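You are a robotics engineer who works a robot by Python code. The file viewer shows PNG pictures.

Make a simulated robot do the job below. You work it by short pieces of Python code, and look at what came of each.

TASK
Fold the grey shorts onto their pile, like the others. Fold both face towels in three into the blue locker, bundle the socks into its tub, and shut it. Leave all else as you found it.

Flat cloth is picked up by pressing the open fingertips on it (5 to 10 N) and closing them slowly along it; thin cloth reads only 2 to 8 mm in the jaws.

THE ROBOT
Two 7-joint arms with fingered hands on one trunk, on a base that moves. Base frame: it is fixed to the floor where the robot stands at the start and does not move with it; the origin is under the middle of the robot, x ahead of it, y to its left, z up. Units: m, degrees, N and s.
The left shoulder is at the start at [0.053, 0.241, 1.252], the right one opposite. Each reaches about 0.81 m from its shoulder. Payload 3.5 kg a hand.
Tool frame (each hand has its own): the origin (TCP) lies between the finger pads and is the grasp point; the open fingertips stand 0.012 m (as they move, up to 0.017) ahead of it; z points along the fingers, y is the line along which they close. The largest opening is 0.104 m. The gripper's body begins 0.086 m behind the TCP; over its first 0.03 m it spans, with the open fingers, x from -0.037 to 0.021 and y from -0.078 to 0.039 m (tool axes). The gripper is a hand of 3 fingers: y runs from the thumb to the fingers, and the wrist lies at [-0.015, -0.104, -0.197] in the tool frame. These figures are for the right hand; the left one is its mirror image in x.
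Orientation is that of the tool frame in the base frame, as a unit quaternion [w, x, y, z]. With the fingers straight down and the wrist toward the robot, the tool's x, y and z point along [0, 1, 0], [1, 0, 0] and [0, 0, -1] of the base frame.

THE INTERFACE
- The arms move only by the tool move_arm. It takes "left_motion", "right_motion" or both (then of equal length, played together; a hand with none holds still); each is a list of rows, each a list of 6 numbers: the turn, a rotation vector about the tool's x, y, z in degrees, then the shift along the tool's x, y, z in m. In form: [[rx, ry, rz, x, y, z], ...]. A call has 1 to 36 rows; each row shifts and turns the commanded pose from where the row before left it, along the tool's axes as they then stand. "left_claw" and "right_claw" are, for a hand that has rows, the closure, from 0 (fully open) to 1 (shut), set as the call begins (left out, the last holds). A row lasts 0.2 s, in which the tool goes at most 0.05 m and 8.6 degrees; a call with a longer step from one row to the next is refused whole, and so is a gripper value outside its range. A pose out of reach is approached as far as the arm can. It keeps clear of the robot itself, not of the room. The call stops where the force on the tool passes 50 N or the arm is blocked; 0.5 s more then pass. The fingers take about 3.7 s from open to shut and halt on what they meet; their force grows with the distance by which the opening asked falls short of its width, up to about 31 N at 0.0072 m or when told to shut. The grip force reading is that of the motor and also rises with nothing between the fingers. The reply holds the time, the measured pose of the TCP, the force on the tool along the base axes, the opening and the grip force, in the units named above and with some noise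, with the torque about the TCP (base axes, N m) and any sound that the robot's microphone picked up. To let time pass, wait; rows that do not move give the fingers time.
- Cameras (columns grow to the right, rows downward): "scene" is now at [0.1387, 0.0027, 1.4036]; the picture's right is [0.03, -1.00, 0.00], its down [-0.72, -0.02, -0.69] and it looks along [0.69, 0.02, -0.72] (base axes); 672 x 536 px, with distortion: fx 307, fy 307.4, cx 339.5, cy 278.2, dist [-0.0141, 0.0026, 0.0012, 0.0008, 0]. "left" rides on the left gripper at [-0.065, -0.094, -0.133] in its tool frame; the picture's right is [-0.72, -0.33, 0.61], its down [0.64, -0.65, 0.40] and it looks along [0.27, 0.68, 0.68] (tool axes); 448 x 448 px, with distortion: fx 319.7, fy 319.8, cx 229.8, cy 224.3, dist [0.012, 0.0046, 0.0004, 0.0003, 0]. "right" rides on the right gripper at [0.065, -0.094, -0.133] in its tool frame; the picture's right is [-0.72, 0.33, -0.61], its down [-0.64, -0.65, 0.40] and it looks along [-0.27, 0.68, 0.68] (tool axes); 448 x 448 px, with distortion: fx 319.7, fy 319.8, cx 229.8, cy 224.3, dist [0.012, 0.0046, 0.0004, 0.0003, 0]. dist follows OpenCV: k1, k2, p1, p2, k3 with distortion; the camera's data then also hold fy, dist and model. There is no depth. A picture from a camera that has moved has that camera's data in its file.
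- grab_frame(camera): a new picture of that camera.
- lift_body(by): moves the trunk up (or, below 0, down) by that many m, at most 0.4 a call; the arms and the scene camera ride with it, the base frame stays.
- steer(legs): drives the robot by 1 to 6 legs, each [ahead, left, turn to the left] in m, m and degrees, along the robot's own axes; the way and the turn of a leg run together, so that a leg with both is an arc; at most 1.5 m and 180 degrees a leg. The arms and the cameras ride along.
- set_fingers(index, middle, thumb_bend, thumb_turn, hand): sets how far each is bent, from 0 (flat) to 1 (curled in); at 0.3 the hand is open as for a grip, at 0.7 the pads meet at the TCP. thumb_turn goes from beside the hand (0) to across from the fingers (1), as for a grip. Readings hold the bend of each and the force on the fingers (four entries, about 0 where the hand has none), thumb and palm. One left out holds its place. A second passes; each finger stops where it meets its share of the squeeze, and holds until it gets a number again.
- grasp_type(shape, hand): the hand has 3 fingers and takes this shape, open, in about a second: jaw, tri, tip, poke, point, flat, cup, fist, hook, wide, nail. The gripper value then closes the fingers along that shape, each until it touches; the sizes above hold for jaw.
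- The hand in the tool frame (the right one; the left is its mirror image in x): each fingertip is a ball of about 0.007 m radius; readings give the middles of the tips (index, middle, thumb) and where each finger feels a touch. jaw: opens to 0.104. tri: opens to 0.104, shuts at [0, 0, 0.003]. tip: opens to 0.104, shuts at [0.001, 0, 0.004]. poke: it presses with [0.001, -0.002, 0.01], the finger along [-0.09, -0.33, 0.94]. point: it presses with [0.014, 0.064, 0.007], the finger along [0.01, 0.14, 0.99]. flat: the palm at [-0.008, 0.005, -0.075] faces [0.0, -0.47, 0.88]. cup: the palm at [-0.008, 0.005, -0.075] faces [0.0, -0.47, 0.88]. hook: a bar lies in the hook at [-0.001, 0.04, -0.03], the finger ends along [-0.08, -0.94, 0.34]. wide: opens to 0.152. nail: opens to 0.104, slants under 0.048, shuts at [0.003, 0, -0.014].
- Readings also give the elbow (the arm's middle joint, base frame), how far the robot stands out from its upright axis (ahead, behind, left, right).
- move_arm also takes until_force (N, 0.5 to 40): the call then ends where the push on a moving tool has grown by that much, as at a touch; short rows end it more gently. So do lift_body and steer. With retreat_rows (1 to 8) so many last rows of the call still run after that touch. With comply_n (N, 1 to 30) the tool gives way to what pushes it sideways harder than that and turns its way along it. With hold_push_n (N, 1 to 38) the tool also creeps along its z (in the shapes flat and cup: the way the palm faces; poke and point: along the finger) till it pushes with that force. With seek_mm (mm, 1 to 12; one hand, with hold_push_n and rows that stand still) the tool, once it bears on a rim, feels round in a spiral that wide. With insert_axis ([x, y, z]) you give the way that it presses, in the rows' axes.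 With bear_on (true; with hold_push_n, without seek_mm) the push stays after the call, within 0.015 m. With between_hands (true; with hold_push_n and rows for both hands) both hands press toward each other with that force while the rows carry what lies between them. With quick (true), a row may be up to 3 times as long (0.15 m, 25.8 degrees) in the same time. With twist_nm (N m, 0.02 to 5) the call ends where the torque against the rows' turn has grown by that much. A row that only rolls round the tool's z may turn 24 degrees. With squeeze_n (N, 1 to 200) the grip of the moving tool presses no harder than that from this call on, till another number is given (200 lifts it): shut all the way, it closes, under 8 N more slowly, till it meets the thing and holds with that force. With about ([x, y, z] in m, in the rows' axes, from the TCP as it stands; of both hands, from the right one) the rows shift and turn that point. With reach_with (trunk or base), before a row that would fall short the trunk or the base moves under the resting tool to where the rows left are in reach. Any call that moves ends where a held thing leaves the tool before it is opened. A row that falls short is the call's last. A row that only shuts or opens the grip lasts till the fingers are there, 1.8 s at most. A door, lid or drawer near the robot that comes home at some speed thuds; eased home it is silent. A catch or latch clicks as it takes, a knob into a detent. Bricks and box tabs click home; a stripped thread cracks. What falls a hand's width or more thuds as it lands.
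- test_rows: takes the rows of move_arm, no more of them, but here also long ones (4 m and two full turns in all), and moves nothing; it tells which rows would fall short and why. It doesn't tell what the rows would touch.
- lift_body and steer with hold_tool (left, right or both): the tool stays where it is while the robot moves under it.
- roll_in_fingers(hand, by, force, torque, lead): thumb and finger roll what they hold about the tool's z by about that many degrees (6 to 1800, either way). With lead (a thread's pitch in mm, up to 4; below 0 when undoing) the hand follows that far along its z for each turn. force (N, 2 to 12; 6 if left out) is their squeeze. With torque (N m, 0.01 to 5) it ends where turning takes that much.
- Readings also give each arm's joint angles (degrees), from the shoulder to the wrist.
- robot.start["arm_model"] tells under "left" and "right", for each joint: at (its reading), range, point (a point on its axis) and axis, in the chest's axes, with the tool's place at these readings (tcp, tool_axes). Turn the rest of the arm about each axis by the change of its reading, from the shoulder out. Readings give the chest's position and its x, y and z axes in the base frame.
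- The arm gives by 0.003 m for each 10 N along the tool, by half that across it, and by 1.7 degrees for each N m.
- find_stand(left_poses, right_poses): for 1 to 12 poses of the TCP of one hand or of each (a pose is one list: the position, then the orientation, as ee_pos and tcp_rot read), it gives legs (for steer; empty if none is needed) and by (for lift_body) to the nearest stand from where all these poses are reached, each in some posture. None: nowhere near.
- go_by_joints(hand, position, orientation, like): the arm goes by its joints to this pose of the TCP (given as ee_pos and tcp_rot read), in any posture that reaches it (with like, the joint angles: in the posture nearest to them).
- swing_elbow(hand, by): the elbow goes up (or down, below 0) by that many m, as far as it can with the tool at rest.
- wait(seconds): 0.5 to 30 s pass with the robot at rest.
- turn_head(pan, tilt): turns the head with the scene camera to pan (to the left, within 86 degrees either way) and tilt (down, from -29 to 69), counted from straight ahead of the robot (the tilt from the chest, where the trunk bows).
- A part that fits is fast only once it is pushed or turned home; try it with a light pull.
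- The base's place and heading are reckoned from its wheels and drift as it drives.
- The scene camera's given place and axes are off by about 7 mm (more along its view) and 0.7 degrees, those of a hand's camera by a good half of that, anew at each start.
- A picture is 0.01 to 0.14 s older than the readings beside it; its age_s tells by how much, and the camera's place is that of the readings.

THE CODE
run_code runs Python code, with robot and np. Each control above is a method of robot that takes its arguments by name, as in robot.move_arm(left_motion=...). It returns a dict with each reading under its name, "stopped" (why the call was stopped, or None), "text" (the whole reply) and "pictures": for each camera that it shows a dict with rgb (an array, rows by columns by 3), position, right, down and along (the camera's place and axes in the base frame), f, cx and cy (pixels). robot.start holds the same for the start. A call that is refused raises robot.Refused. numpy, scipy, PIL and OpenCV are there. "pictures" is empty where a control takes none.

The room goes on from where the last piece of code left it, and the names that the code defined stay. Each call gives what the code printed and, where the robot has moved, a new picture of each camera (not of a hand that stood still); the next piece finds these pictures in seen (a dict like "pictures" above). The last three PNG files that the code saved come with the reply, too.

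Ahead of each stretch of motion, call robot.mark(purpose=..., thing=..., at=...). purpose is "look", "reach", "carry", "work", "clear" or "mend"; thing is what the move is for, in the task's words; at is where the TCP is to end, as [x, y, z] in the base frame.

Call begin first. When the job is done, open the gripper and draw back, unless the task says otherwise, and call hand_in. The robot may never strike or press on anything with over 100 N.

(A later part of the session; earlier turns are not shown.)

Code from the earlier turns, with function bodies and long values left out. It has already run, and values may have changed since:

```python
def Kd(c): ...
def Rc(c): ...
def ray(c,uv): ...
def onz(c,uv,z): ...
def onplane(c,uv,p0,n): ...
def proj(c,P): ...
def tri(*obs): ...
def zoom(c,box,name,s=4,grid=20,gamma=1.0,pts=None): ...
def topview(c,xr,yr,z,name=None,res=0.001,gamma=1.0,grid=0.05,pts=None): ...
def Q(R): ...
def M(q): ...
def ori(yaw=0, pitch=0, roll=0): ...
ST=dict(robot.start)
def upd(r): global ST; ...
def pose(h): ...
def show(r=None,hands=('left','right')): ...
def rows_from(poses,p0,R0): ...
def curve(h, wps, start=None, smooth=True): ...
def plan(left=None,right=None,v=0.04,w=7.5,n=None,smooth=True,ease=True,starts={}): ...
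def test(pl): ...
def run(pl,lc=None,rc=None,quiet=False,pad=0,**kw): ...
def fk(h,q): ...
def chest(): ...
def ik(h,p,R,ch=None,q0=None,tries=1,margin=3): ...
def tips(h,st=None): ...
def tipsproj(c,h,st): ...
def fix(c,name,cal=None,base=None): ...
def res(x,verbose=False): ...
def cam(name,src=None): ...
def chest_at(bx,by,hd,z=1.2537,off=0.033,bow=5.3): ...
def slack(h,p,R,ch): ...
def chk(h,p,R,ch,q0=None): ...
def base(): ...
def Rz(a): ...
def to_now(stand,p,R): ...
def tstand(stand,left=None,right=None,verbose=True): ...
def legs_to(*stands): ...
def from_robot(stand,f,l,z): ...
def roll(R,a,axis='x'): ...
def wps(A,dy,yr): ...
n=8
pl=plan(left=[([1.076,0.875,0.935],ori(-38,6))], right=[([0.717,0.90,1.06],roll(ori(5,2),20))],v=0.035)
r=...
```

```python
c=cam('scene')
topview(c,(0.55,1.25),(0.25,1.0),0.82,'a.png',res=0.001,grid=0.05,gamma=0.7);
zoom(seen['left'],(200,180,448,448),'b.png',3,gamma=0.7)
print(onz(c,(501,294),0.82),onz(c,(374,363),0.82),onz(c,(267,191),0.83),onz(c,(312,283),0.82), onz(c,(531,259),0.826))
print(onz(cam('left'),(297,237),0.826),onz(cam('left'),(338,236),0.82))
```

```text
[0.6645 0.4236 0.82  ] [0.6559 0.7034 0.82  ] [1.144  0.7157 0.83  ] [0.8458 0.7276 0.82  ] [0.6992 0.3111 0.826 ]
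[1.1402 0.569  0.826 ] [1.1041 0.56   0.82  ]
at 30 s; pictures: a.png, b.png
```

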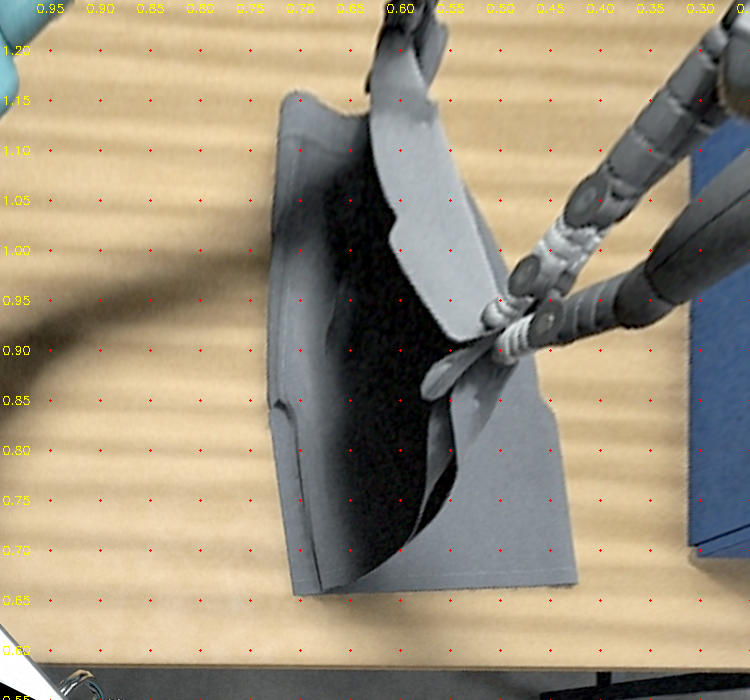

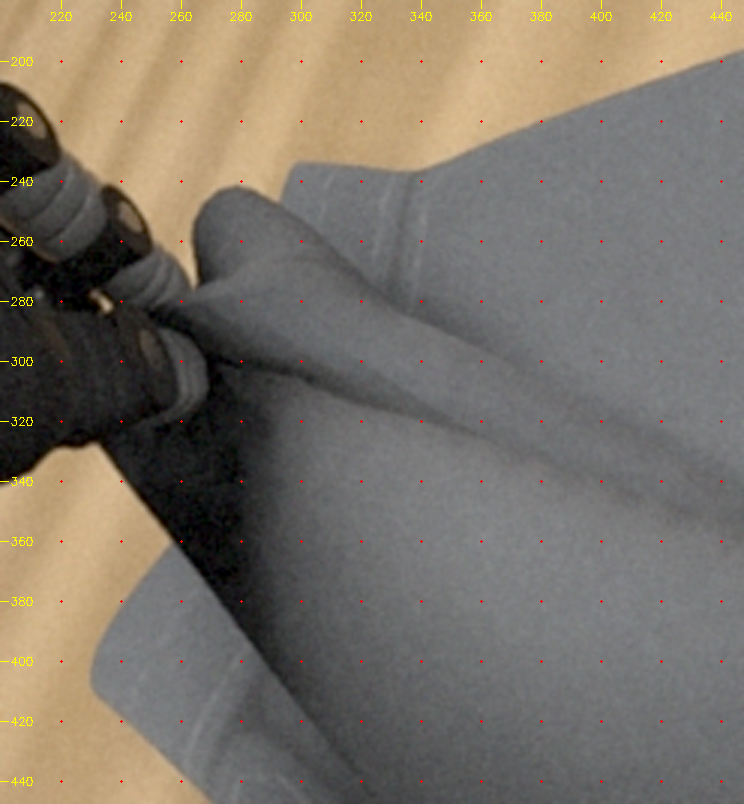

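```python
def handpts(h,p,R):
    s=-1 if h=='left' else 1
    P=np.array([[0,0,0.012],[s*0.065,-0.094,-0.133],[s*-0.015,-0.104,-0.197],[0,0.055,-0.075],[s*-0.028,0.03,-0.1],[s*-0.015,-0.06,-0.14]])
    return np.array(p)+P@R.T
eL=(np.array([1.078,0.577,0.848]),roll(ori(-20,3),45)); eR=(np.array([0.720,0.445,0.848]),roll(ori(-10,18),48))
print(handpts('left',*eL)); print(handpts('right',*eR))
mL=(np.array([1.076,0.615,0.905]),ori(-38,6)); mR=(np.array([0.722,0.53,0.985]),roll(ori(0,10),35))
tstand(base(),left=[mL],right=[mR])
for y in (0.74,0.70,0.66):
    B=(0.37,y,-48.4); tstand(B,left=[mL,eL],right=[mR,eR]); ch=chest_at(*B,1.1546,0.065,9.9); print(slack('left',*eL,ch),slack('right',*eR,ch),slack('right',*mR,ch))
for y in (0.70,0.66,0.62):
    B=(0.37,y,-35); tstand(B,left=[mL,eL],right=[mR,eR]); ch=chest_at(*B,1.1546,0.065,9.9); print(slack('left',*eL,ch),slack('right',*eR,ch),slack('right',*mR,ch))
```

```text
[[1.0786 0.5853 0.8394]
 [0.961  0.4678 0.9196]
 [0.9758 0.4793 1.0208]
 [1.1259 0.5097 0.8907]
 [1.1108 0.5179 0.9323]
 [1.0199 0.5066 0.9709]]
[[0.7237 0.4531 0.8399]
 [0.6028 0.4306 0.9776]
 [0.56   0.3383 0.9615]
 [0.7487 0.376  0.9033]
 [0.7128 0.3493 0.8977]
 [0.6186 0.3616 0.9267]]
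[  0.369    0.9492 -48.4   ] every row is in reach
(0.37, 0.74, -48.4) every row is in reach
0.5302567673802202 0.40775139972472346 0.35480288267749105
(0.37, 0.7, -48.4) every row is in reach
0.5041933181036792 0.39187853634096487 0.34564388747387276
(0.37, 0.66, -48.4) every row is in reach
0.4800516271072047 0.3795739328668429 0.34096086042219714
(0.37, 0.7, -35) every row is in reach
0.5586055453535101 0.3410529841162023 0.2880474885772784
(0.37, 0.66, -35) every row is in reach
0.533021309670825 0.3295917320547441 0.2855905384715768
(0.37, 0.62, -35) every row is in reach
0.5092968464723793 0.32271393168427975 0.288708426709878
at 31 s; pictures: scene
```

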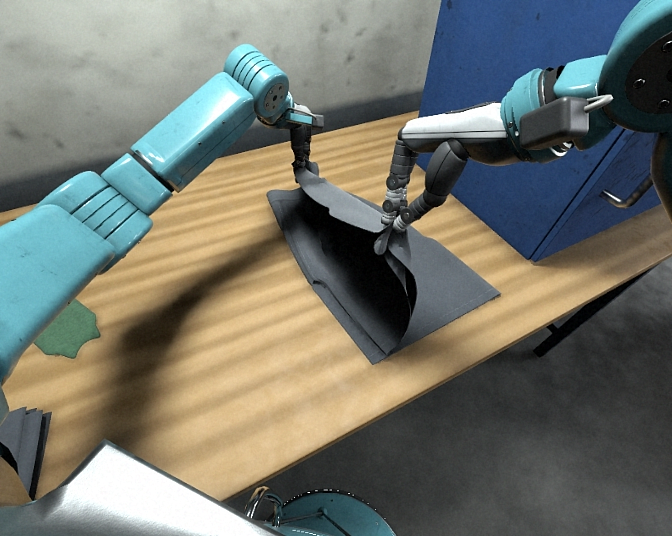

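```python
robot.mark(purpose='work', thing='grey shorts', at=eL[0].tolist())
r=run(plan(left=[mL],right=[mR],v=0.035),quiet=True)
if not r['stopped']:
    r=upd(robot.steer(legs=legs_to((0.37,0.77,-48.4)),hold_tool='both')); show(r)
if not r['stopped']:
    pl=plan(left=[([1.076,0.597,0.885],roll(ori(-26,4),30)),(eL[0]+[-0.002,0.004,0.006],eL[1])],right=[([0.724,0.478,0.915],roll(ori(-7,16),46)),(eR[0]+[0.003,0.005,0.008],eR[1])],v=0.03)
    r=test(pl)
    if 'every row' in r['text']: r=run(pl)
```

```text
t 37.5 stopped: None | base [0.3652, 0.7686, -48.6] chest [0.4069, 0.725, 1.1554] 
  left [1.074, 0.6125, 0.9048] [0.046, 0.898, 0.436, 0.022] F [-0.5, -0.1, -0.6] gap 0.0 grip 30.6 ff [0.0, 0.0, 0.0, 0.0, 0.0, 0.1] q [49.0, 62.2, -33.7, 97.8, 45.6, -65.2, 36.2] elb [0.872, 0.953, 1.047]
  right [0.7194, 0.53, 0.9849] [-0.153, 0.693, 0.65, 0.273] F [1.4, 1.4, 1.0] gap 0.0 grip 31.1 ff [0.1, 0.0, 0.0, 0.0, 0.0, 0.0] q [57.6, 12.8, -48.6, 113.0, 58.6, -71.1, 40.6] elb [0.359, 0.345, 0.965]
8 rows: every row is in reach
left fingertips at the last pose, as now bent (base frame): [[1.076, 0.579, 0.847], [1.081, 0.59, 0.858], [1.065, 0.587, 0.854]]
right fingertips at the last pose, as now bent (base frame): [[0.727, 0.456, 0.859], [0.721, 0.444, 0.845], [0.715, 0.455, 0.853]]
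t 39.7 stopped: None | base [0.3652, 0.7686, -48.6] chest [0.4068, 0.7251, 1.1555] 
  left [1.0756, 0.5812, 0.854] [-0.293, 0.765, 0.524, 0.234] F [-0.9, -0.2, 0.3] gap 0.0 grip 31.2 ff [0.0, 0.0, 0.0, 0.0, 0.0, 0.0] q [75.2, 23.8, -60.5, 49.9, 15.6, -97.6, 30.9] elb [0.85, 0.735, 1.045]
  right [0.7228, 0.4503, 0.8555] [-0.197, 0.74, 0.538, 0.351] F [2.0, 1.8, 2.3] gap 0.0 grip 30.9 ff [0.1, 0.0, 0.1, 0.0, 0.0, 0.0] q [40.9, 19.4, -44.1, 97.8, 63.5, -51.2, 26.4] elb [0.289, 0.372, 0.913]
  extra {"left joints allow a turn about the tool's z of": [50.0, -30.0], "right joints allow a turn about the tool's z of": [160.0, -90.0]}
at 40 s; pictures: scene, right, left
```

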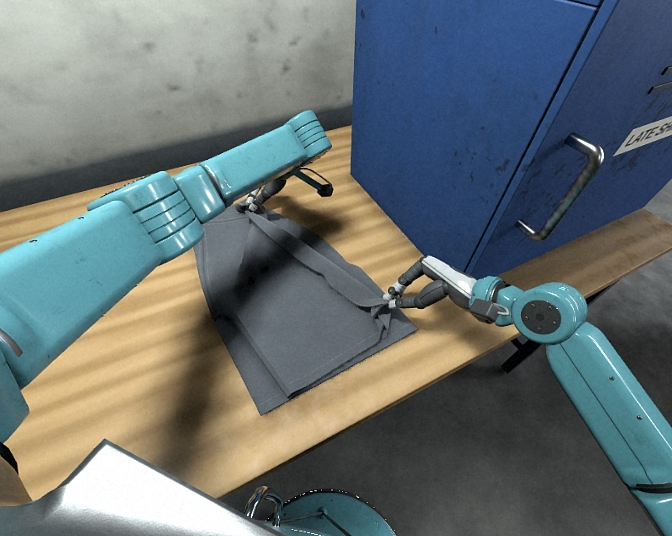

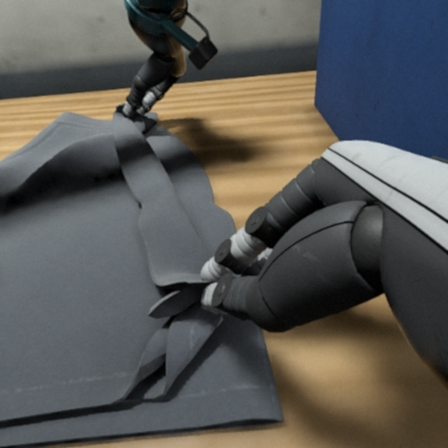

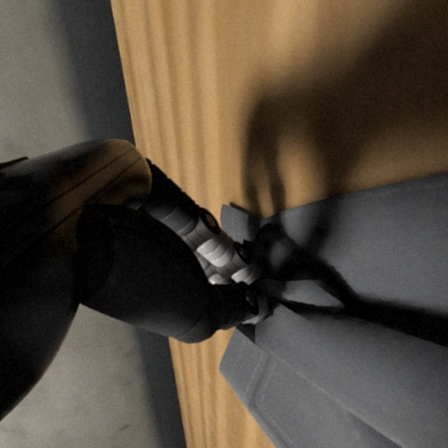

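```python
c=cam('scene')
topview(c,(0.58,1.2),(0.3,0.85),0.826,'a.png',res=0.0007,grid=0.05,gamma=0.7);
zoom(seen['right'],(0,80,320,448),'b.png',3,gamma=0.7)
zoom(seen['left'],(180,160,448,448),'c.png',3,gamma=0.55)
```

```text
at 40 s; pictures: a.png, b.png, c.png
```

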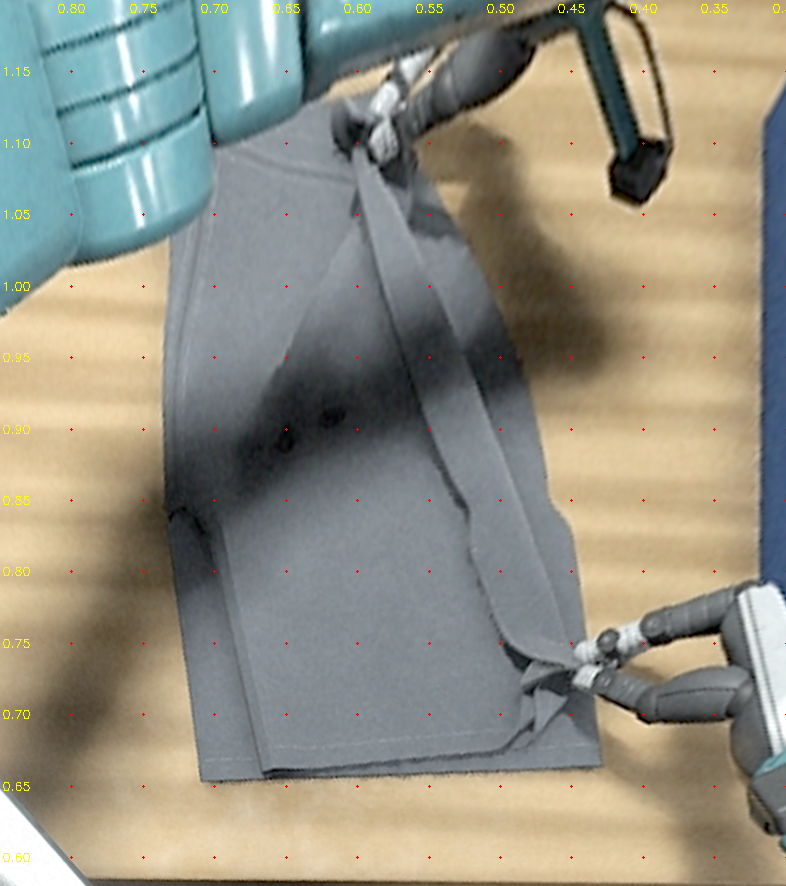

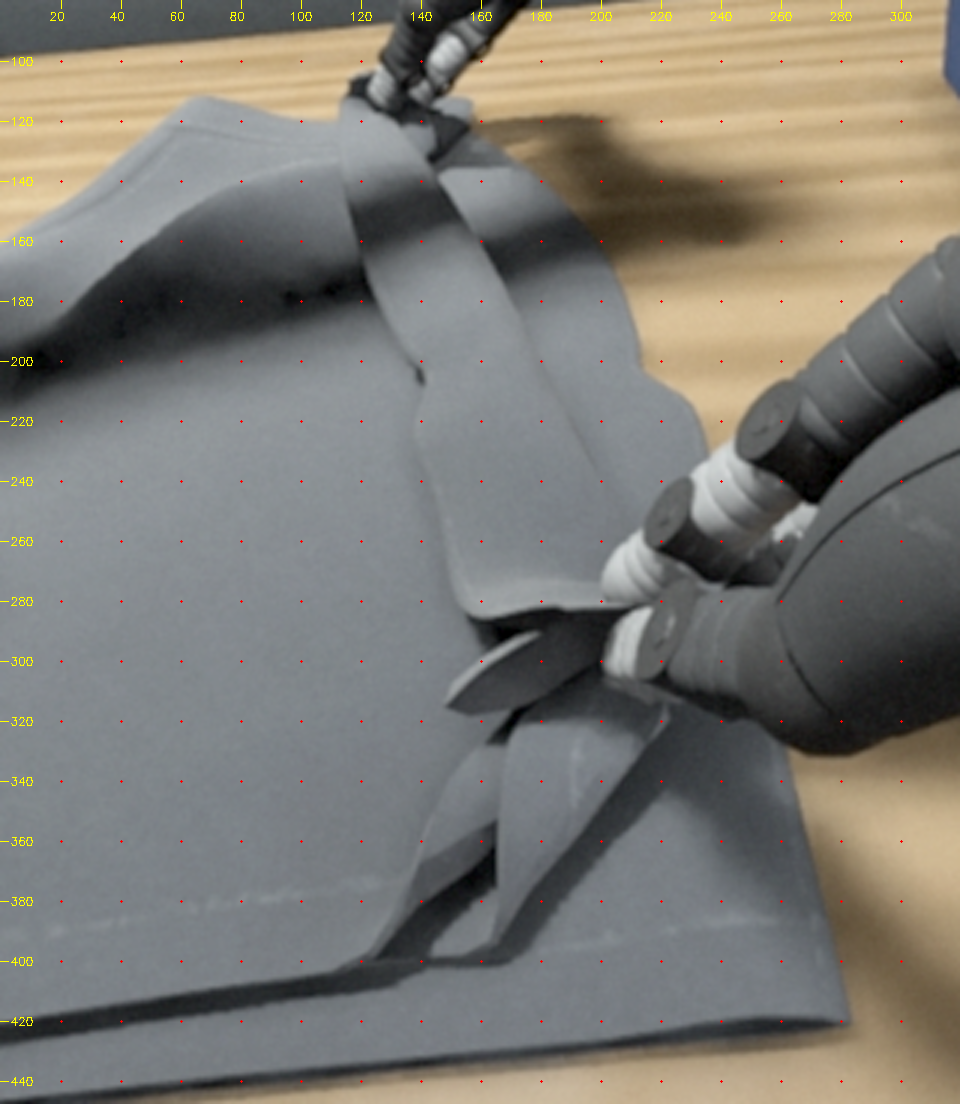

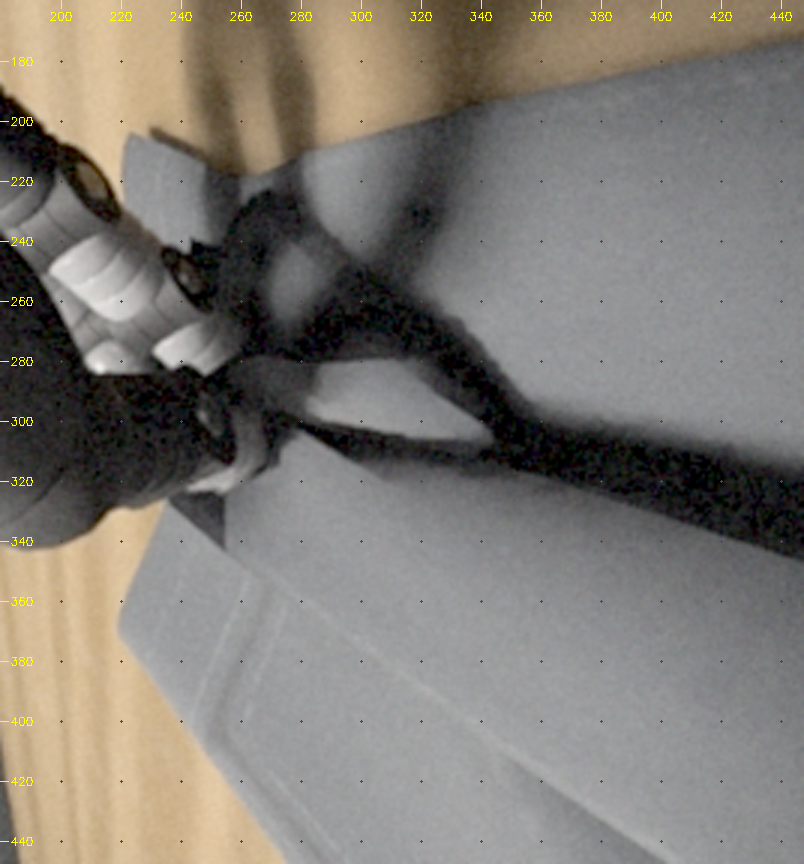

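```python
pL,RL=pose('left'); pR,RR=pose('right')
robot.mark(purpose='clear', thing='grey shorts', at=[0.98,0.72,0.97])
pl=plan(left=[(pL+[0.006,-0.004,0.002],RL)],right=[(pR+[-0.006,-0.004,0.002],RR)],n=6,ease=False)
r=run(pl,lc=0.62,rc=0.62,quiet=True)
pl=plan(left=[(pL+[0.006,-0.012,0.045],roll(ori(-24,3),38)),([1.0,0.70,0.96],ori(-45,10))],right=[(pR+[-0.01,-0.008,0.05],roll(ori(-10,18),42)),([0.66,0.47,0.97],roll(ori(-10,12),10))])
r=test(pl)
if 'every row' in r['text']: r=run(pl)
```

```text
9 rows: every row is in reach
left fingertips at the last pose, as now bent (base frame): [[1.015, 0.676, 0.961], [1.027, 0.688, 0.961], [0.98, 0.718, 0.953]]
right fingertips at the last pose, as now bent (base frame): [[0.688, 0.471, 0.972], [0.685, 0.454, 0.969], [0.633, 0.476, 0.962]]
t 43.7 stopped: None | base [0.3652, 0.7685, -48.6] chest [0.4069, 0.7248, 1.1556] 
  left [0.9986, 0.6985, 0.9602] [0.082, 0.92, 0.382, 0.034] F [0.2, -0.1, -0.5] gap 0.0403 grip 0.2 ff [0.0, 0.0, 0.0, 0.1, 0.0, 0.1] q [32.0, 102.5, -33.2, 125.4, 54.6, -39.3, 55.7] elb [0.826, 1.063, 1.208]
  right [0.6597, 0.4699, 0.9697] [0.013, 0.766, 0.631, 0.123] F [0.3, 0.2, 0.8] gap 0.0406 grip 0.0 ff [0.0, 0.1, 0.1, 0.1, 0.0, 0.0] q [60.5, 21.5, -53.2, 130.7, 40.0, -87.8, 46.7] elb [0.327, 0.317, 0.982]
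  extra {"left joints allow a turn about the tool's z of": [10.0, -70.0], "right joints allow a turn about the tool's z of": [110.0, -220.0]}
at 44 s; pictures: scene, right, left
```

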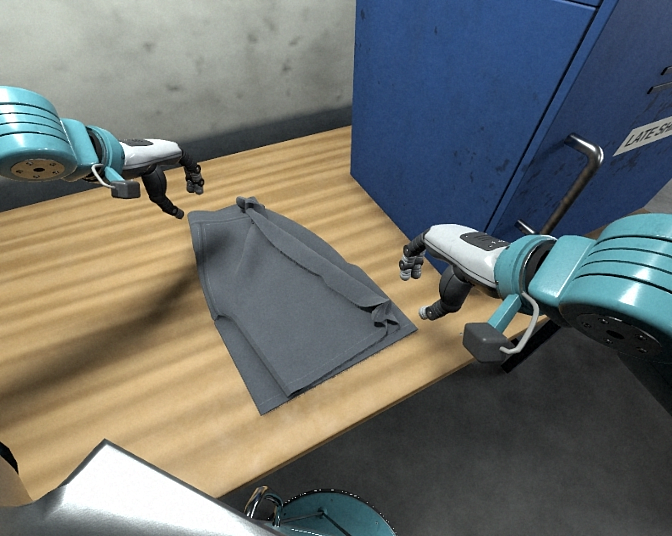

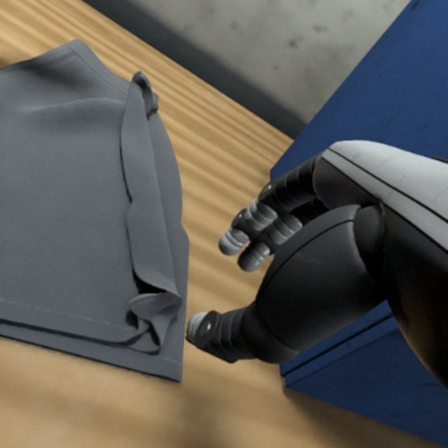

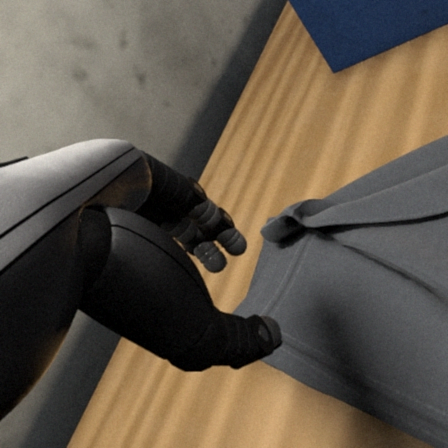

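```python
S8=dict(seen); c=cam('scene')
topview(c,(0.58,1.2),(0.3,0.85),0.826,'a.png',res=0.0007,grid=0.05,gamma=0.7);
zoom(seen['right'],(0,20,240,400),'b.png',3,gamma=0.7)
zoom(seen['left'],(220,130,448,448),'c.png',4,gamma=0.6)
```

```text
at 44 s; pictures: a.png, b.png, c.png
```

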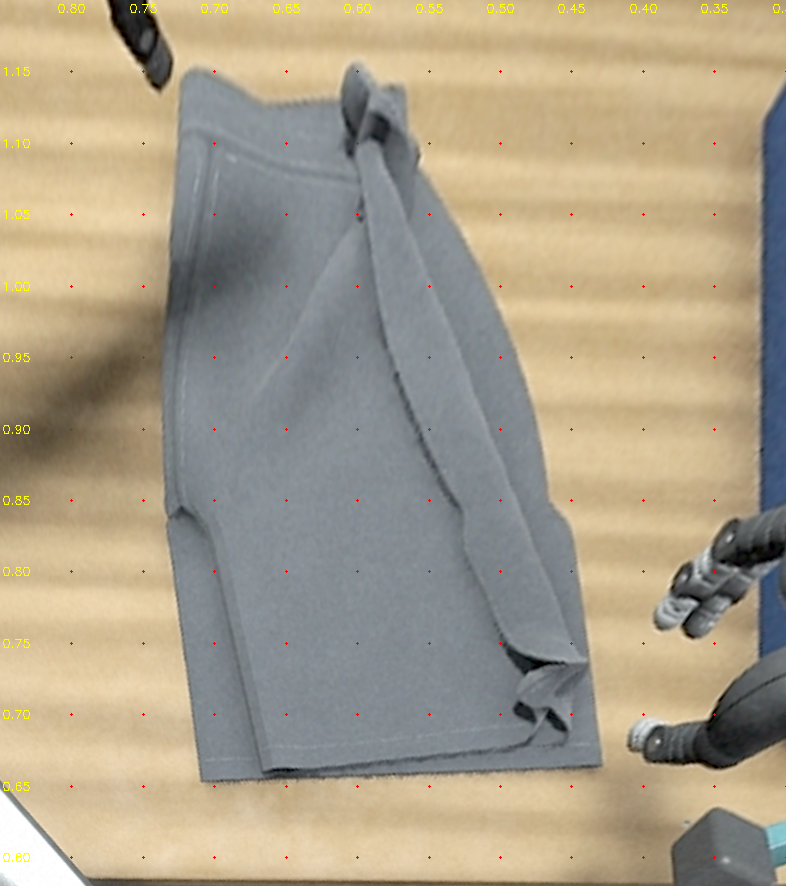

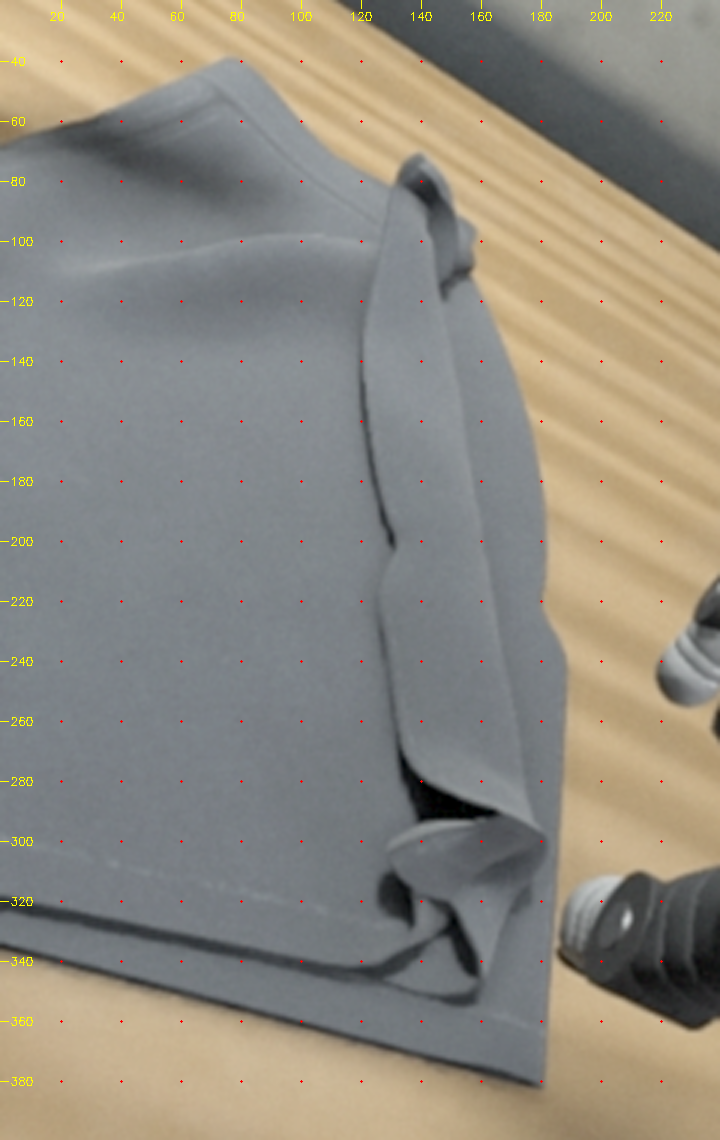

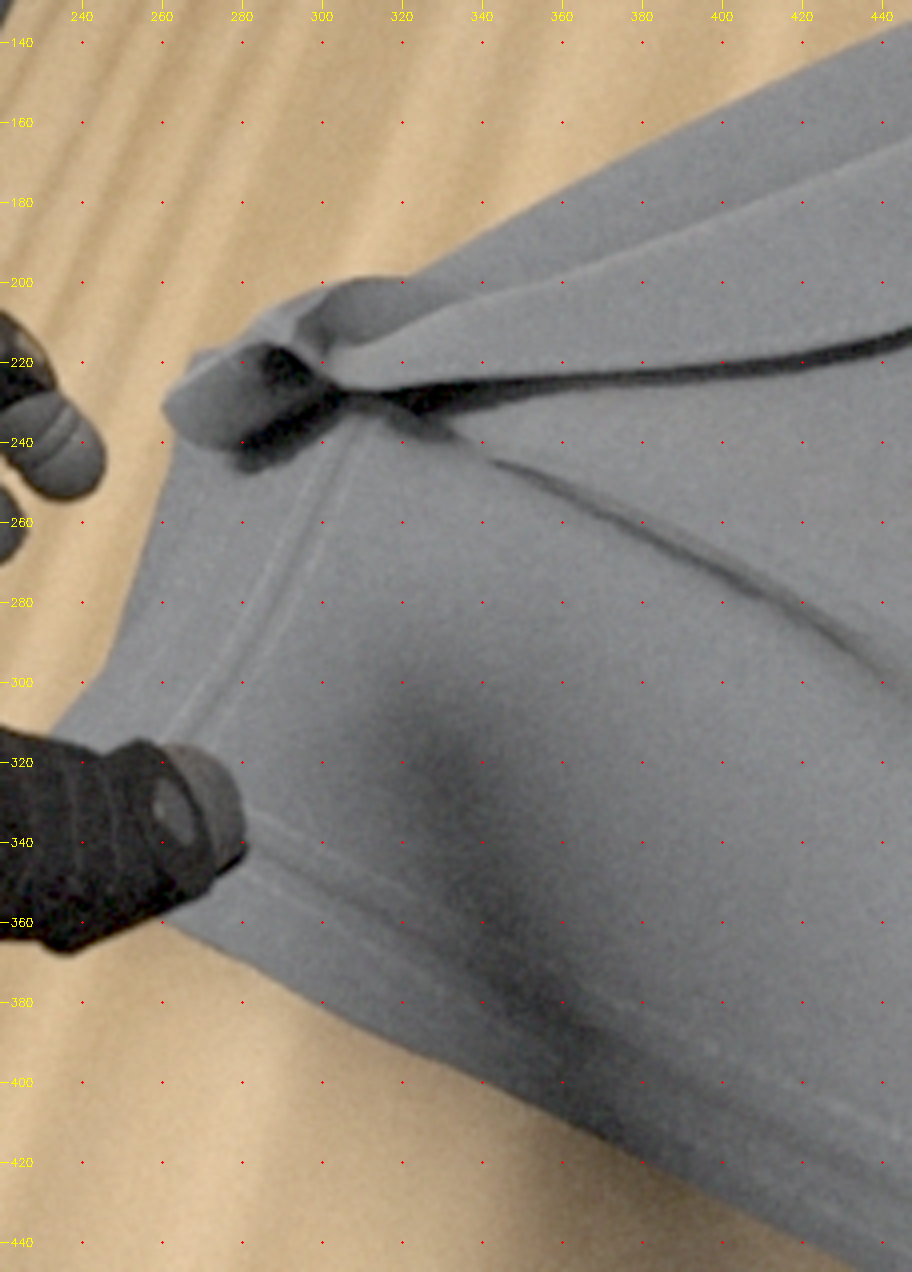

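```python
def U(yaw): return np.array([np.cos(np.radians(yaw)),np.sin(np.radians(yaw)),0.])
def spread_poses(th,yaw,g0,g1,dz=0.0035,ztcp=0.838):
    # thumb tip stays at th (xy) while the gap grows from g0 to g1
    n=int(np.ceil((g1-g0)/0.0056)); out=[]
    for g in np.linspace(g0,g1,n+1):
        sep=g+0.015; R=ori(yaw,np.degrees(np.arcsin(dz/sep)))
        out.append((np.array([th[0],th[1],ztcp-0.0025])-R@[0,-sep/2,0.0025],R))
    return out
edge=np.array([0.875,0.548,0]); yaw=-70
sp=spread_poses(edge-0.027*U(yaw),yaw,0.012,0.104)
robot.mark(purpose='mend', thing='grey shorts', at=sp[0][0].tolist())
pl=plan(left=[(sp[0][0]+[0.01,0.02,0.06],sp[0][1]),(sp[0][0]+[0,0,0.006],sp[0][1])],v=0.035)
r=test(pl)
if 'every row' in r['text']:
    r=run(pl,lc=0.88)
    r=upd(robot.move_arm(left_motion=[[0,0,0,0,0,0.002]]+[[0]*6]*3,hold_push_n=4)); show(r,('left',))
```

```text
8 rows: every row is in reach
left fingertips at the last pose, as now bent (base frame): [[0.875, 0.534, 0.846], [0.891, 0.54, 0.846], [0.861, 0.588, 0.84]]
t 45.8 stopped: None | base [0.3652, 0.7685, -48.6] chest [0.4068, 0.725, 1.1557] 
  left [0.8705, 0.5619, 0.8464] [0.063, 0.983, 0.173, 0.009] F [0.2, 0.4, 0.1] gap 0.0134 grip 0.0 ff [0.1, 0.1, 0.1, 0.0, 0.0, 0.1] q [33.4, 58.9, -36.9, 123.6, 39.9, -58.3, 31.0] elb [0.846, 0.967, 1.005]
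  extra {"left joints allow a turn about the tool's z of": [210.0, -70.0]}
t 47.1 stopped: None | base [0.3652, 0.7685, -48.6] chest [0.4066, 0.7251, 1.1557] 
  left [0.8711, 0.561, 0.8381] [0.063, 0.983, 0.173, 0.009] F [-0.1, 0.7, 1.9] gap 0.0134 grip 0.1 ff [0.1, 0.1, 0.0, 0.1, 0.0, 0.0] q [32.7, 58.3, -37.3, 122.5, 38.9, -57.3, 30.8] elb [0.844, 0.966, 1.002]
  extra {'left_mean force': [-0.05, 0.43, 0.53], 'right_mean force': [0.44, 0.07, 0.88], "left joints allow a turn about the tool's z of": [210.0, -100.0]}
at 47 s; pictures: scene, left
```

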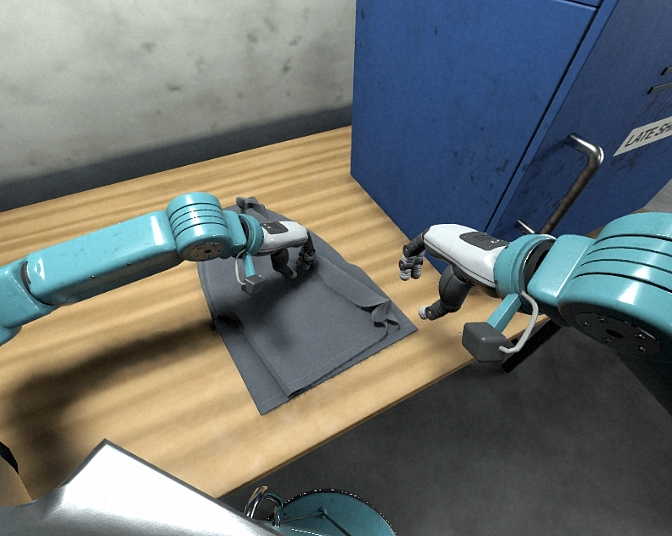

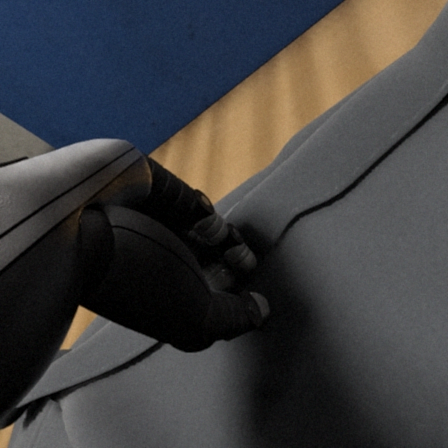

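```python
rows=rows_from(sp[1:],*sp[0]); print(len(rows),rows[0],rows[-1])
robot.mark(purpose='mend', thing='grey shorts', at=sp[-1][0].tolist())
r=upd(robot.move_arm(left_motion=rows,left_claw=0,hold_push_n=4)); show(r,('left',)); print(tips('left'))
```

```text
17 [1.24899, -0.0, 0.0, 0.0, 0.00276, 0.00035] [0.08032, 0.0, 0.0, -0.0, 0.00271, 8e-05]
t 50.9 stopped: None | base [0.3652, 0.7685, -48.6] chest [0.4065, 0.7252, 1.1557] 
  left [0.8867, 0.518, 0.834] [0.011, 0.985, 0.174, 0.0] F [-0.3, 2.3, 3.1] gap 0.0977 grip 0.0 ff [0.1, 0.0, 0.1, 0.1, 0.0, 0.0] q [44.5, 47.6, -41.8, 110.0, 43.6, -66.5, 23.9] elb [0.851, 0.902, 0.986]
  extra {"left joints allow a turn about the tool's z of": [180.0, -70.0]}
[[0.9002 0.4624 0.8322]
 [0.9172 0.466  0.8308]
 [0.8658 0.5728 0.8307]]
at 51 s; pictures: scene, left
```

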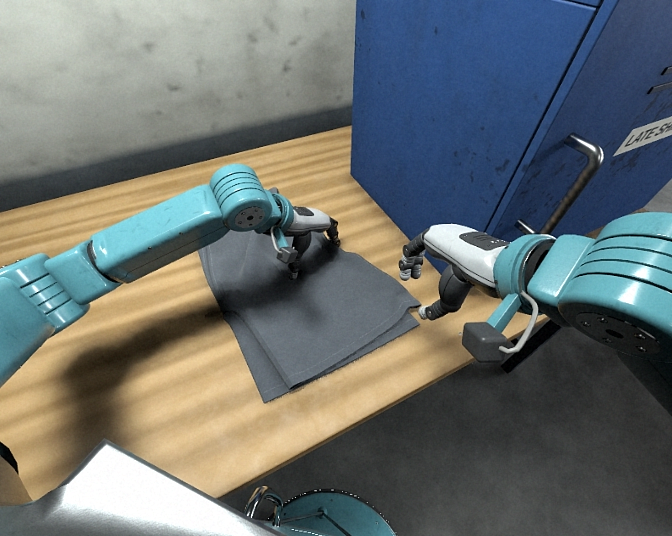

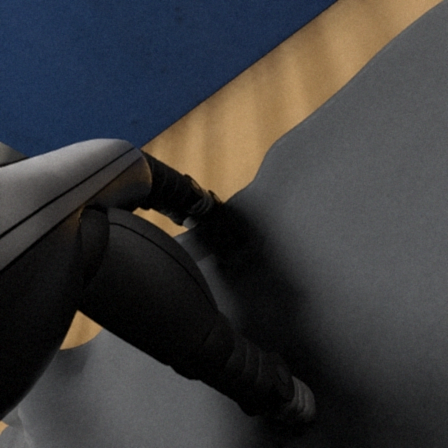

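```python
p,R=pose('left')
robot.mark(purpose='clear', thing='grey shorts', at=[0.93,0.74,0.95])
r=run(plan(left=[(p+[0,-0.004,0.04],R),([0.93,0.74,0.95],ori(-50,5))]),lc=0.4)
c=fix(robot.grab_frame(camera='scene')['pictures']['scene'],'scene')
topview(c,(0.58,1.2),(0.3,0.85),0.824,'a.png',res=0.0007,grid=0.05,gamma=0.7);
cr=robot.grab_frame(camera='right')['pictures']['right']
zoom(cr,(0,20,260,400),'b.png',3,gamma=0.7)
```

```text
t 53.3 stopped: None | base [0.3652, 0.7685, -48.6] chest [0.4068, 0.7248, 1.1555] 
  left [0.9299, 0.7401, 0.9483] [0.044, 0.939, 0.341, 0.015] F [-0.2, 0.1, -0.2] gap 0.0616 grip 0.0 ff [0.0, 0.0, 0.0, 0.1, 0.0, 0.1] q [34.2, 117.8, -44.9, 137.5, 52.6, -28.0, 61.1] elb [0.787, 1.075, 1.272]
  extra {"left joints allow a turn about the tool's z of": [310.0, -30.0]}
at 53 s; pictures: scene, left, a.png, b.png
```

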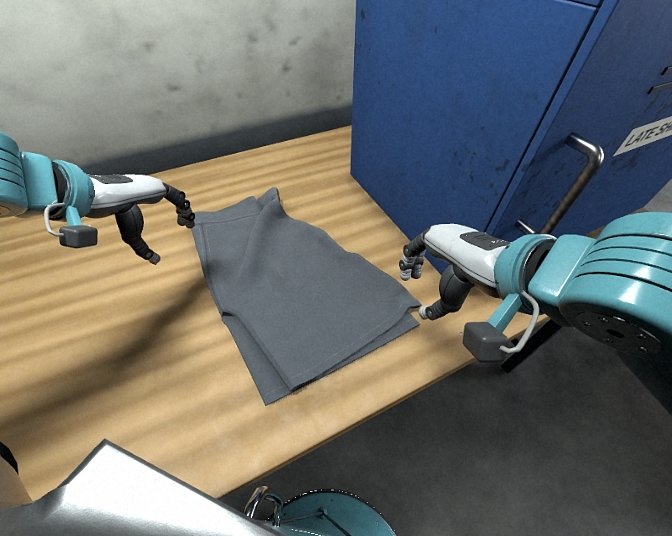

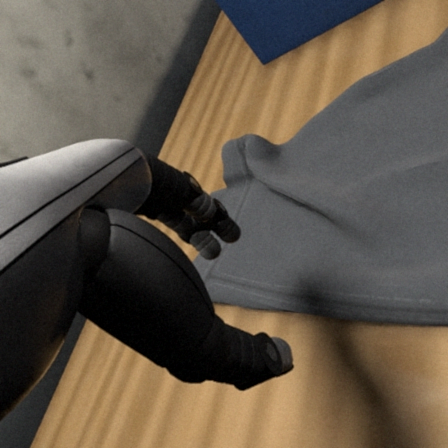

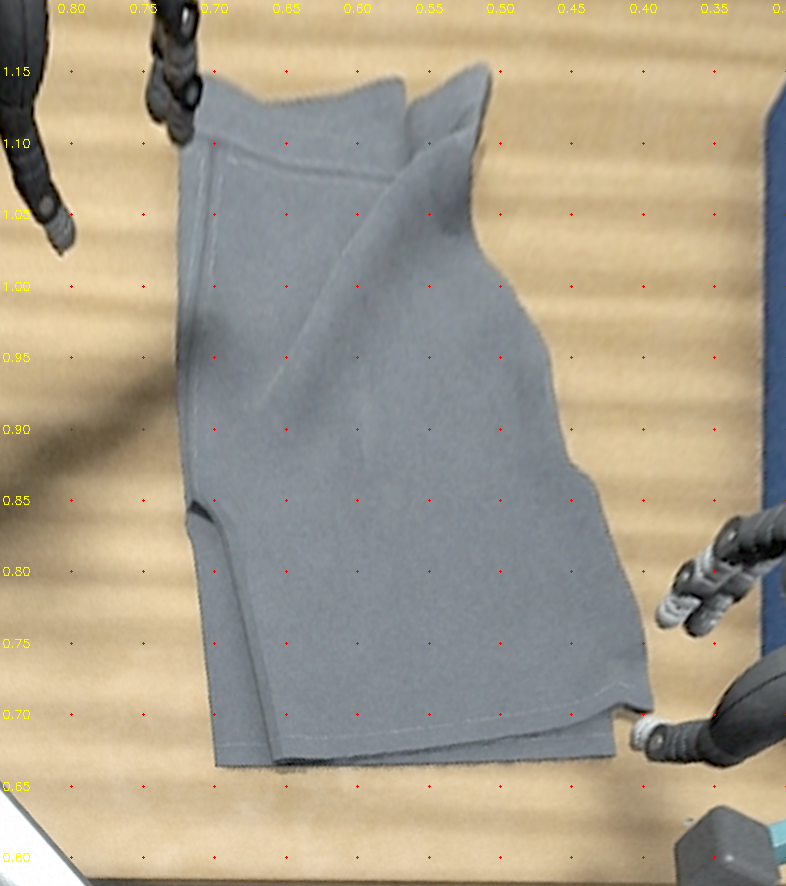

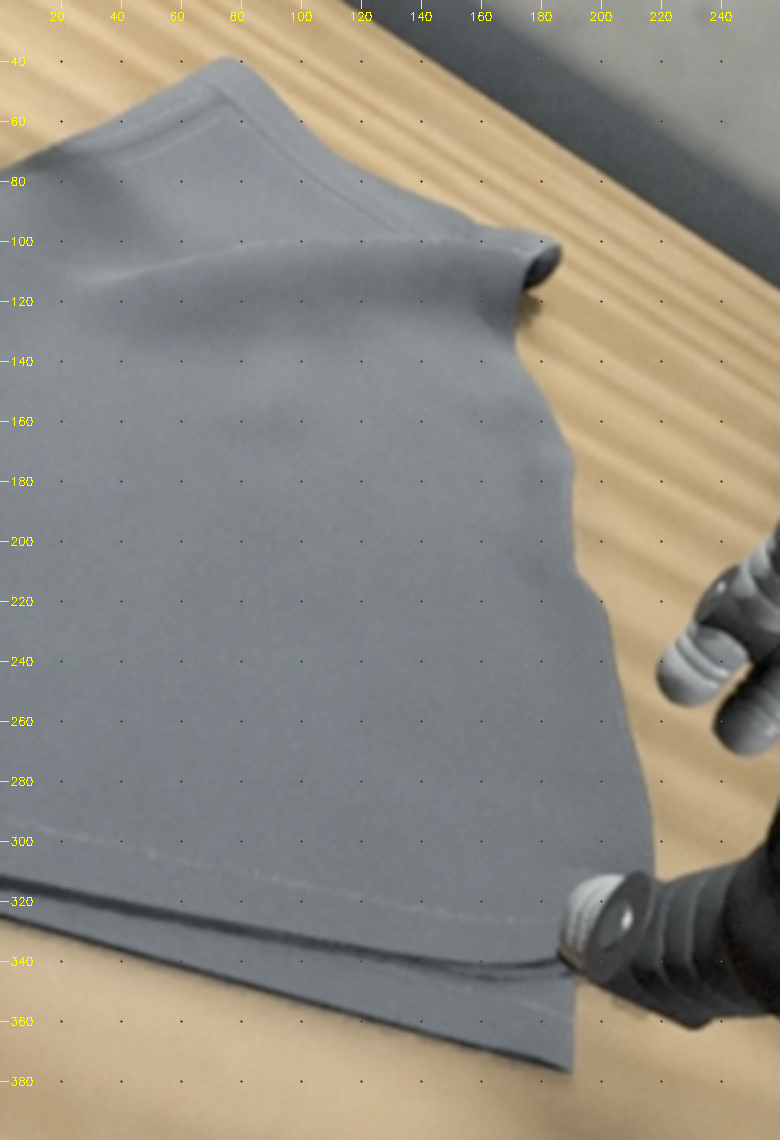

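```python
g=np.array([0.752,0.417,0.842]); Rg=ori(-8,2)
robot.mark(purpose='mend', thing='grey shorts', at=g.tolist())
pl=plan(right=[(g+[-0.02,0.012,0.06],Rg),(g,Rg)],v=0.03,n=9)
r=test(pl)
if 'every row' in r['text']:
    r=run(pl,rc=0.95,quiet=True)
    r=upd(robot.move_arm(right_motion=[[0,0,0,0,0,0.004]]+[[0]*6]*3,hold_push_n=4)); show(r,('right',)); print(tips('right'))
```

```text
9 rows: every row is in reach
right fingertips at the last pose, as now bent (base frame): [[0.78, 0.42, 0.839], [0.778, 0.403, 0.839], [0.725, 0.421, 0.838]]
t 56.7 stopped: None | base [0.3652, 0.7685, -48.6] chest [0.4067, 0.725, 1.1556] 
  right [0.7525, 0.4176, 0.835] [0.013, 0.753, 0.657, 0.011] F [0.3, 0.0, 2.0] gap 0.0042 grip 0.1 ff [0.1, 0.0, 0.1, 0.1, 0.0, 0.1] q [61.0, 11.0, -64.4, 93.2, 33.6, -70.4, 27.8] elb [0.375, 0.348, 0.973]
  extra {'left_mean force': [-0.15, -0.09, -0.34], 'right_mean force': [0.09, -0.15, 1.2], "right joints allow a turn about the tool's z of": [90.0, -90.0]}
[[0.762  0.4224 0.8307]
 [0.7604 0.405  0.8307]
 [0.7428 0.419  0.8319]]
at 57 s; pictures: scene, right
```

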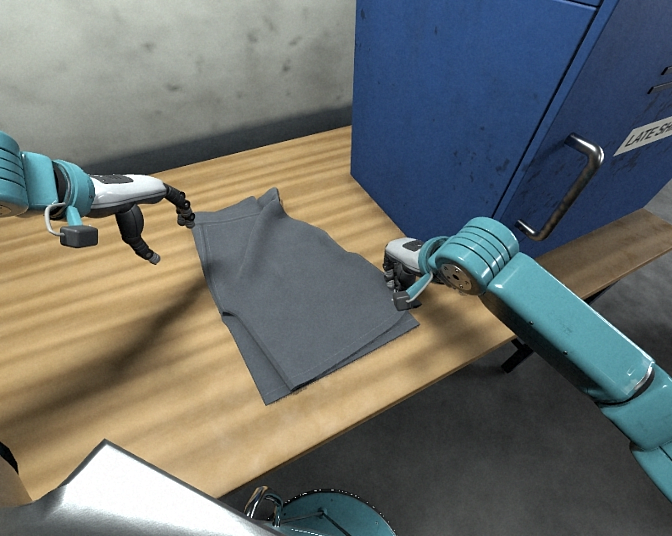

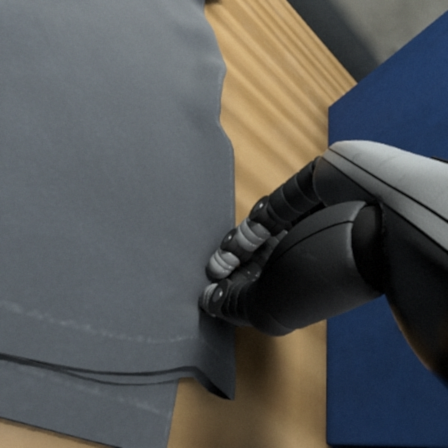

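```python
p,R=pose('right')
robot.mark(purpose='mend', thing='grey shorts', at=(p+[-0.034,0.007,0]).tolist())
r=run(plan(right=[(p+[-0.034,0.007,0],R)],n=6),hold_push_n=3.5)
p,R=pose('right')
robot.mark(purpose='reach', thing='grey shorts', at=[0.76,0.46,0.92])
r=run(plan(right=[(p+[0,0,0.03],R),([0.74,0.44,0.92],ori(-10,4))]),rc=0.4)
c=fix(robot.grab_frame(camera='scene')['pictures']['scene'],'scene')
topview(c,(0.58,1.2),(0.3,0.85),0.824,'a.png',res=0.0007,grid=0.05,gamma=0.7);
```

```text
t 58.4 stopped: None | base [0.3652, 0.7685, -48.6] chest [0.4068, 0.7251, 1.1556] 
  right [0.7194, 0.4247, 0.8339] [0.014, 0.753, 0.657, 0.011] F [1.9, -0.1, 4.2] gap 0.0073 grip 0.4 ff [0.1, 0.0, 0.1, 0.0, 0.1, 0.0] q [57.9, 15.8, -64.4, 102.5, 32.0, -73.0, 30.5] elb [0.348, 0.341, 0.963]
  extra {"right joints allow a turn about the tool's z of": [70.0, -120.0]}
t 59.7 stopped: None | base [0.3652, 0.7685, -48.6] chest [0.4068, 0.7249, 1.1555] 
  right [0.7389, 0.4397, 0.9184] [0.024, 0.766, 0.642, 0.023] F [-0.4, -0.6, 0.4] gap 0.061 grip 0.1 ff [0.0, 0.1, 0.0, 0.0, 0.0, 0.0] q [65.5, 10.0, -60.2, 105.2, 34.6, -84.3, 35.0] elb [0.388, 0.34, 0.994]
  extra {"right joints allow a turn about the tool's z of": [50.0, -120.0]}
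at 60 s; pictures: scene, right, a.png
```

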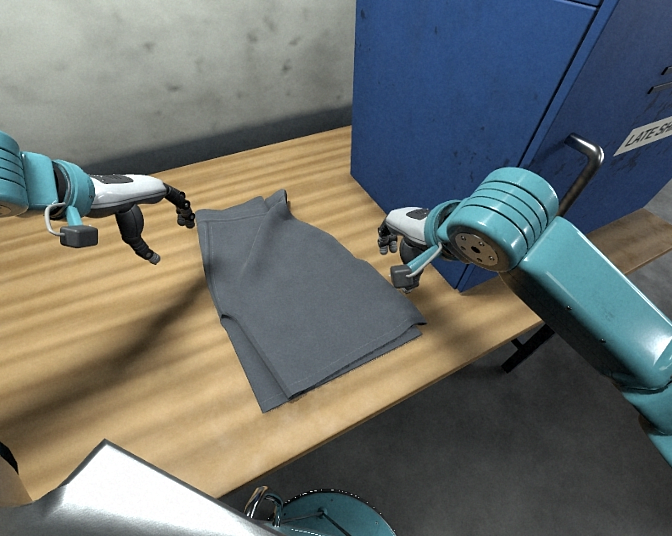

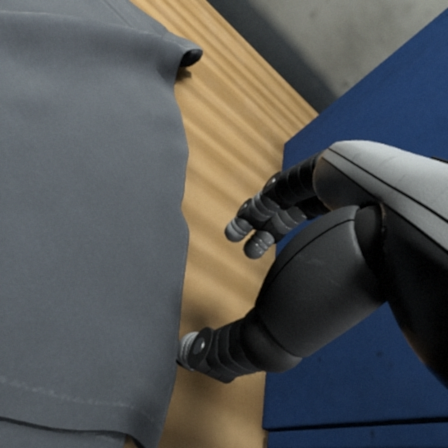

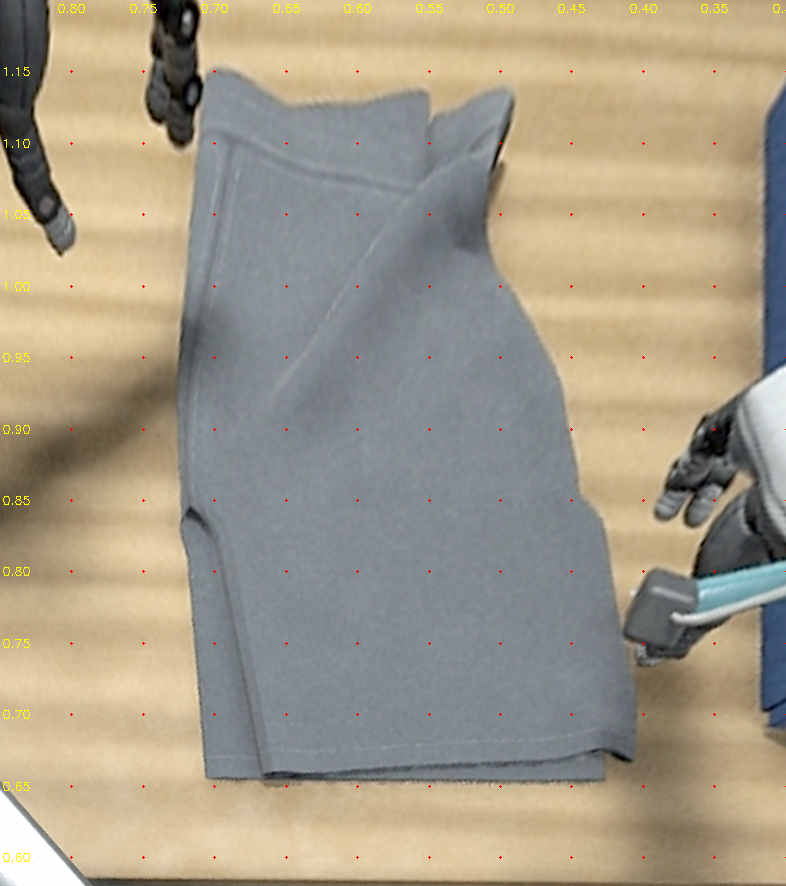

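```python
B=(0.235,0.66,-4)
t=tstand(B,left=[(from_robot(B,0.50,0.25,0.93),ori(-10)),([0.875,0.672,0.83],ori(0,2)),([0.80,0.672,1.13],ori(0,20)),([0.64,0.672,0.87],ori(0,35))],
       right=[([0.875,0.49,0.83],ori(0,2)),([0.875,0.49,0.83],ori(0,2)),([0.80,0.49,1.13],ori(0,20)),([0.64,0.49,0.87],ori(0,35))])
robot.mark(purpose='reach', thing='grey shorts', at=[0.72,0.69,0.92])
r=upd(robot.turn_head(pan=0,tilt=52))
r=upd(robot.steer(legs=legs_to(B))); show(r)
```

```text
(0.235, 0.66, -4) left hand would fall short: row 4 (row 4: the arm would meet the robot's body; short by 0.059 m and 3.0 degrees; the last pose is in reach with the trunk moved by 0.05 m; with reach_with the robot looks for a place from which the rows are in reach)
right hand would fall short: row 4 (row 4: joint 4 at its end (1 is at the shoulder); short by 0.126 m and 6.0 degrees; another posture of the arm reaches the last pose; with reach_with the robot looks for a place from which the rows are in reach)
t 63.5 stopped: None | base [0.2416, 0.6631, -4.4] chest [0.3001, 0.6568, 1.1555] 
  left [0.6644, 1.0322, 0.9479] [0.033, 0.742, 0.669, 0.03] F [-0.1, 0.3, -0.8] gap 0.0616 grip 0.0 ff [0.0, 0.0, 0.0, 0.1, 0.0, 0.0] q [34.0, 117.7, -44.7, 137.5, 52.8, -28.2, 61.0] elb [0.328, 1.173, 1.272]
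  right [0.7371, 0.6839, 0.9182] [0.014, 0.468, 0.883, 0.03] F [0.0, 0.1, 0.5] gap 0.061 grip 0.0 ff [0.0, 0.1, 0.1, 0.0, 0.0, 0.1] q [65.5, 10.0, -60.3, 105.2, 34.6, -84.2, 35.0] elb [0.554, 0.368, 0.994]
at 64 s; pictures: scene, right, left
```

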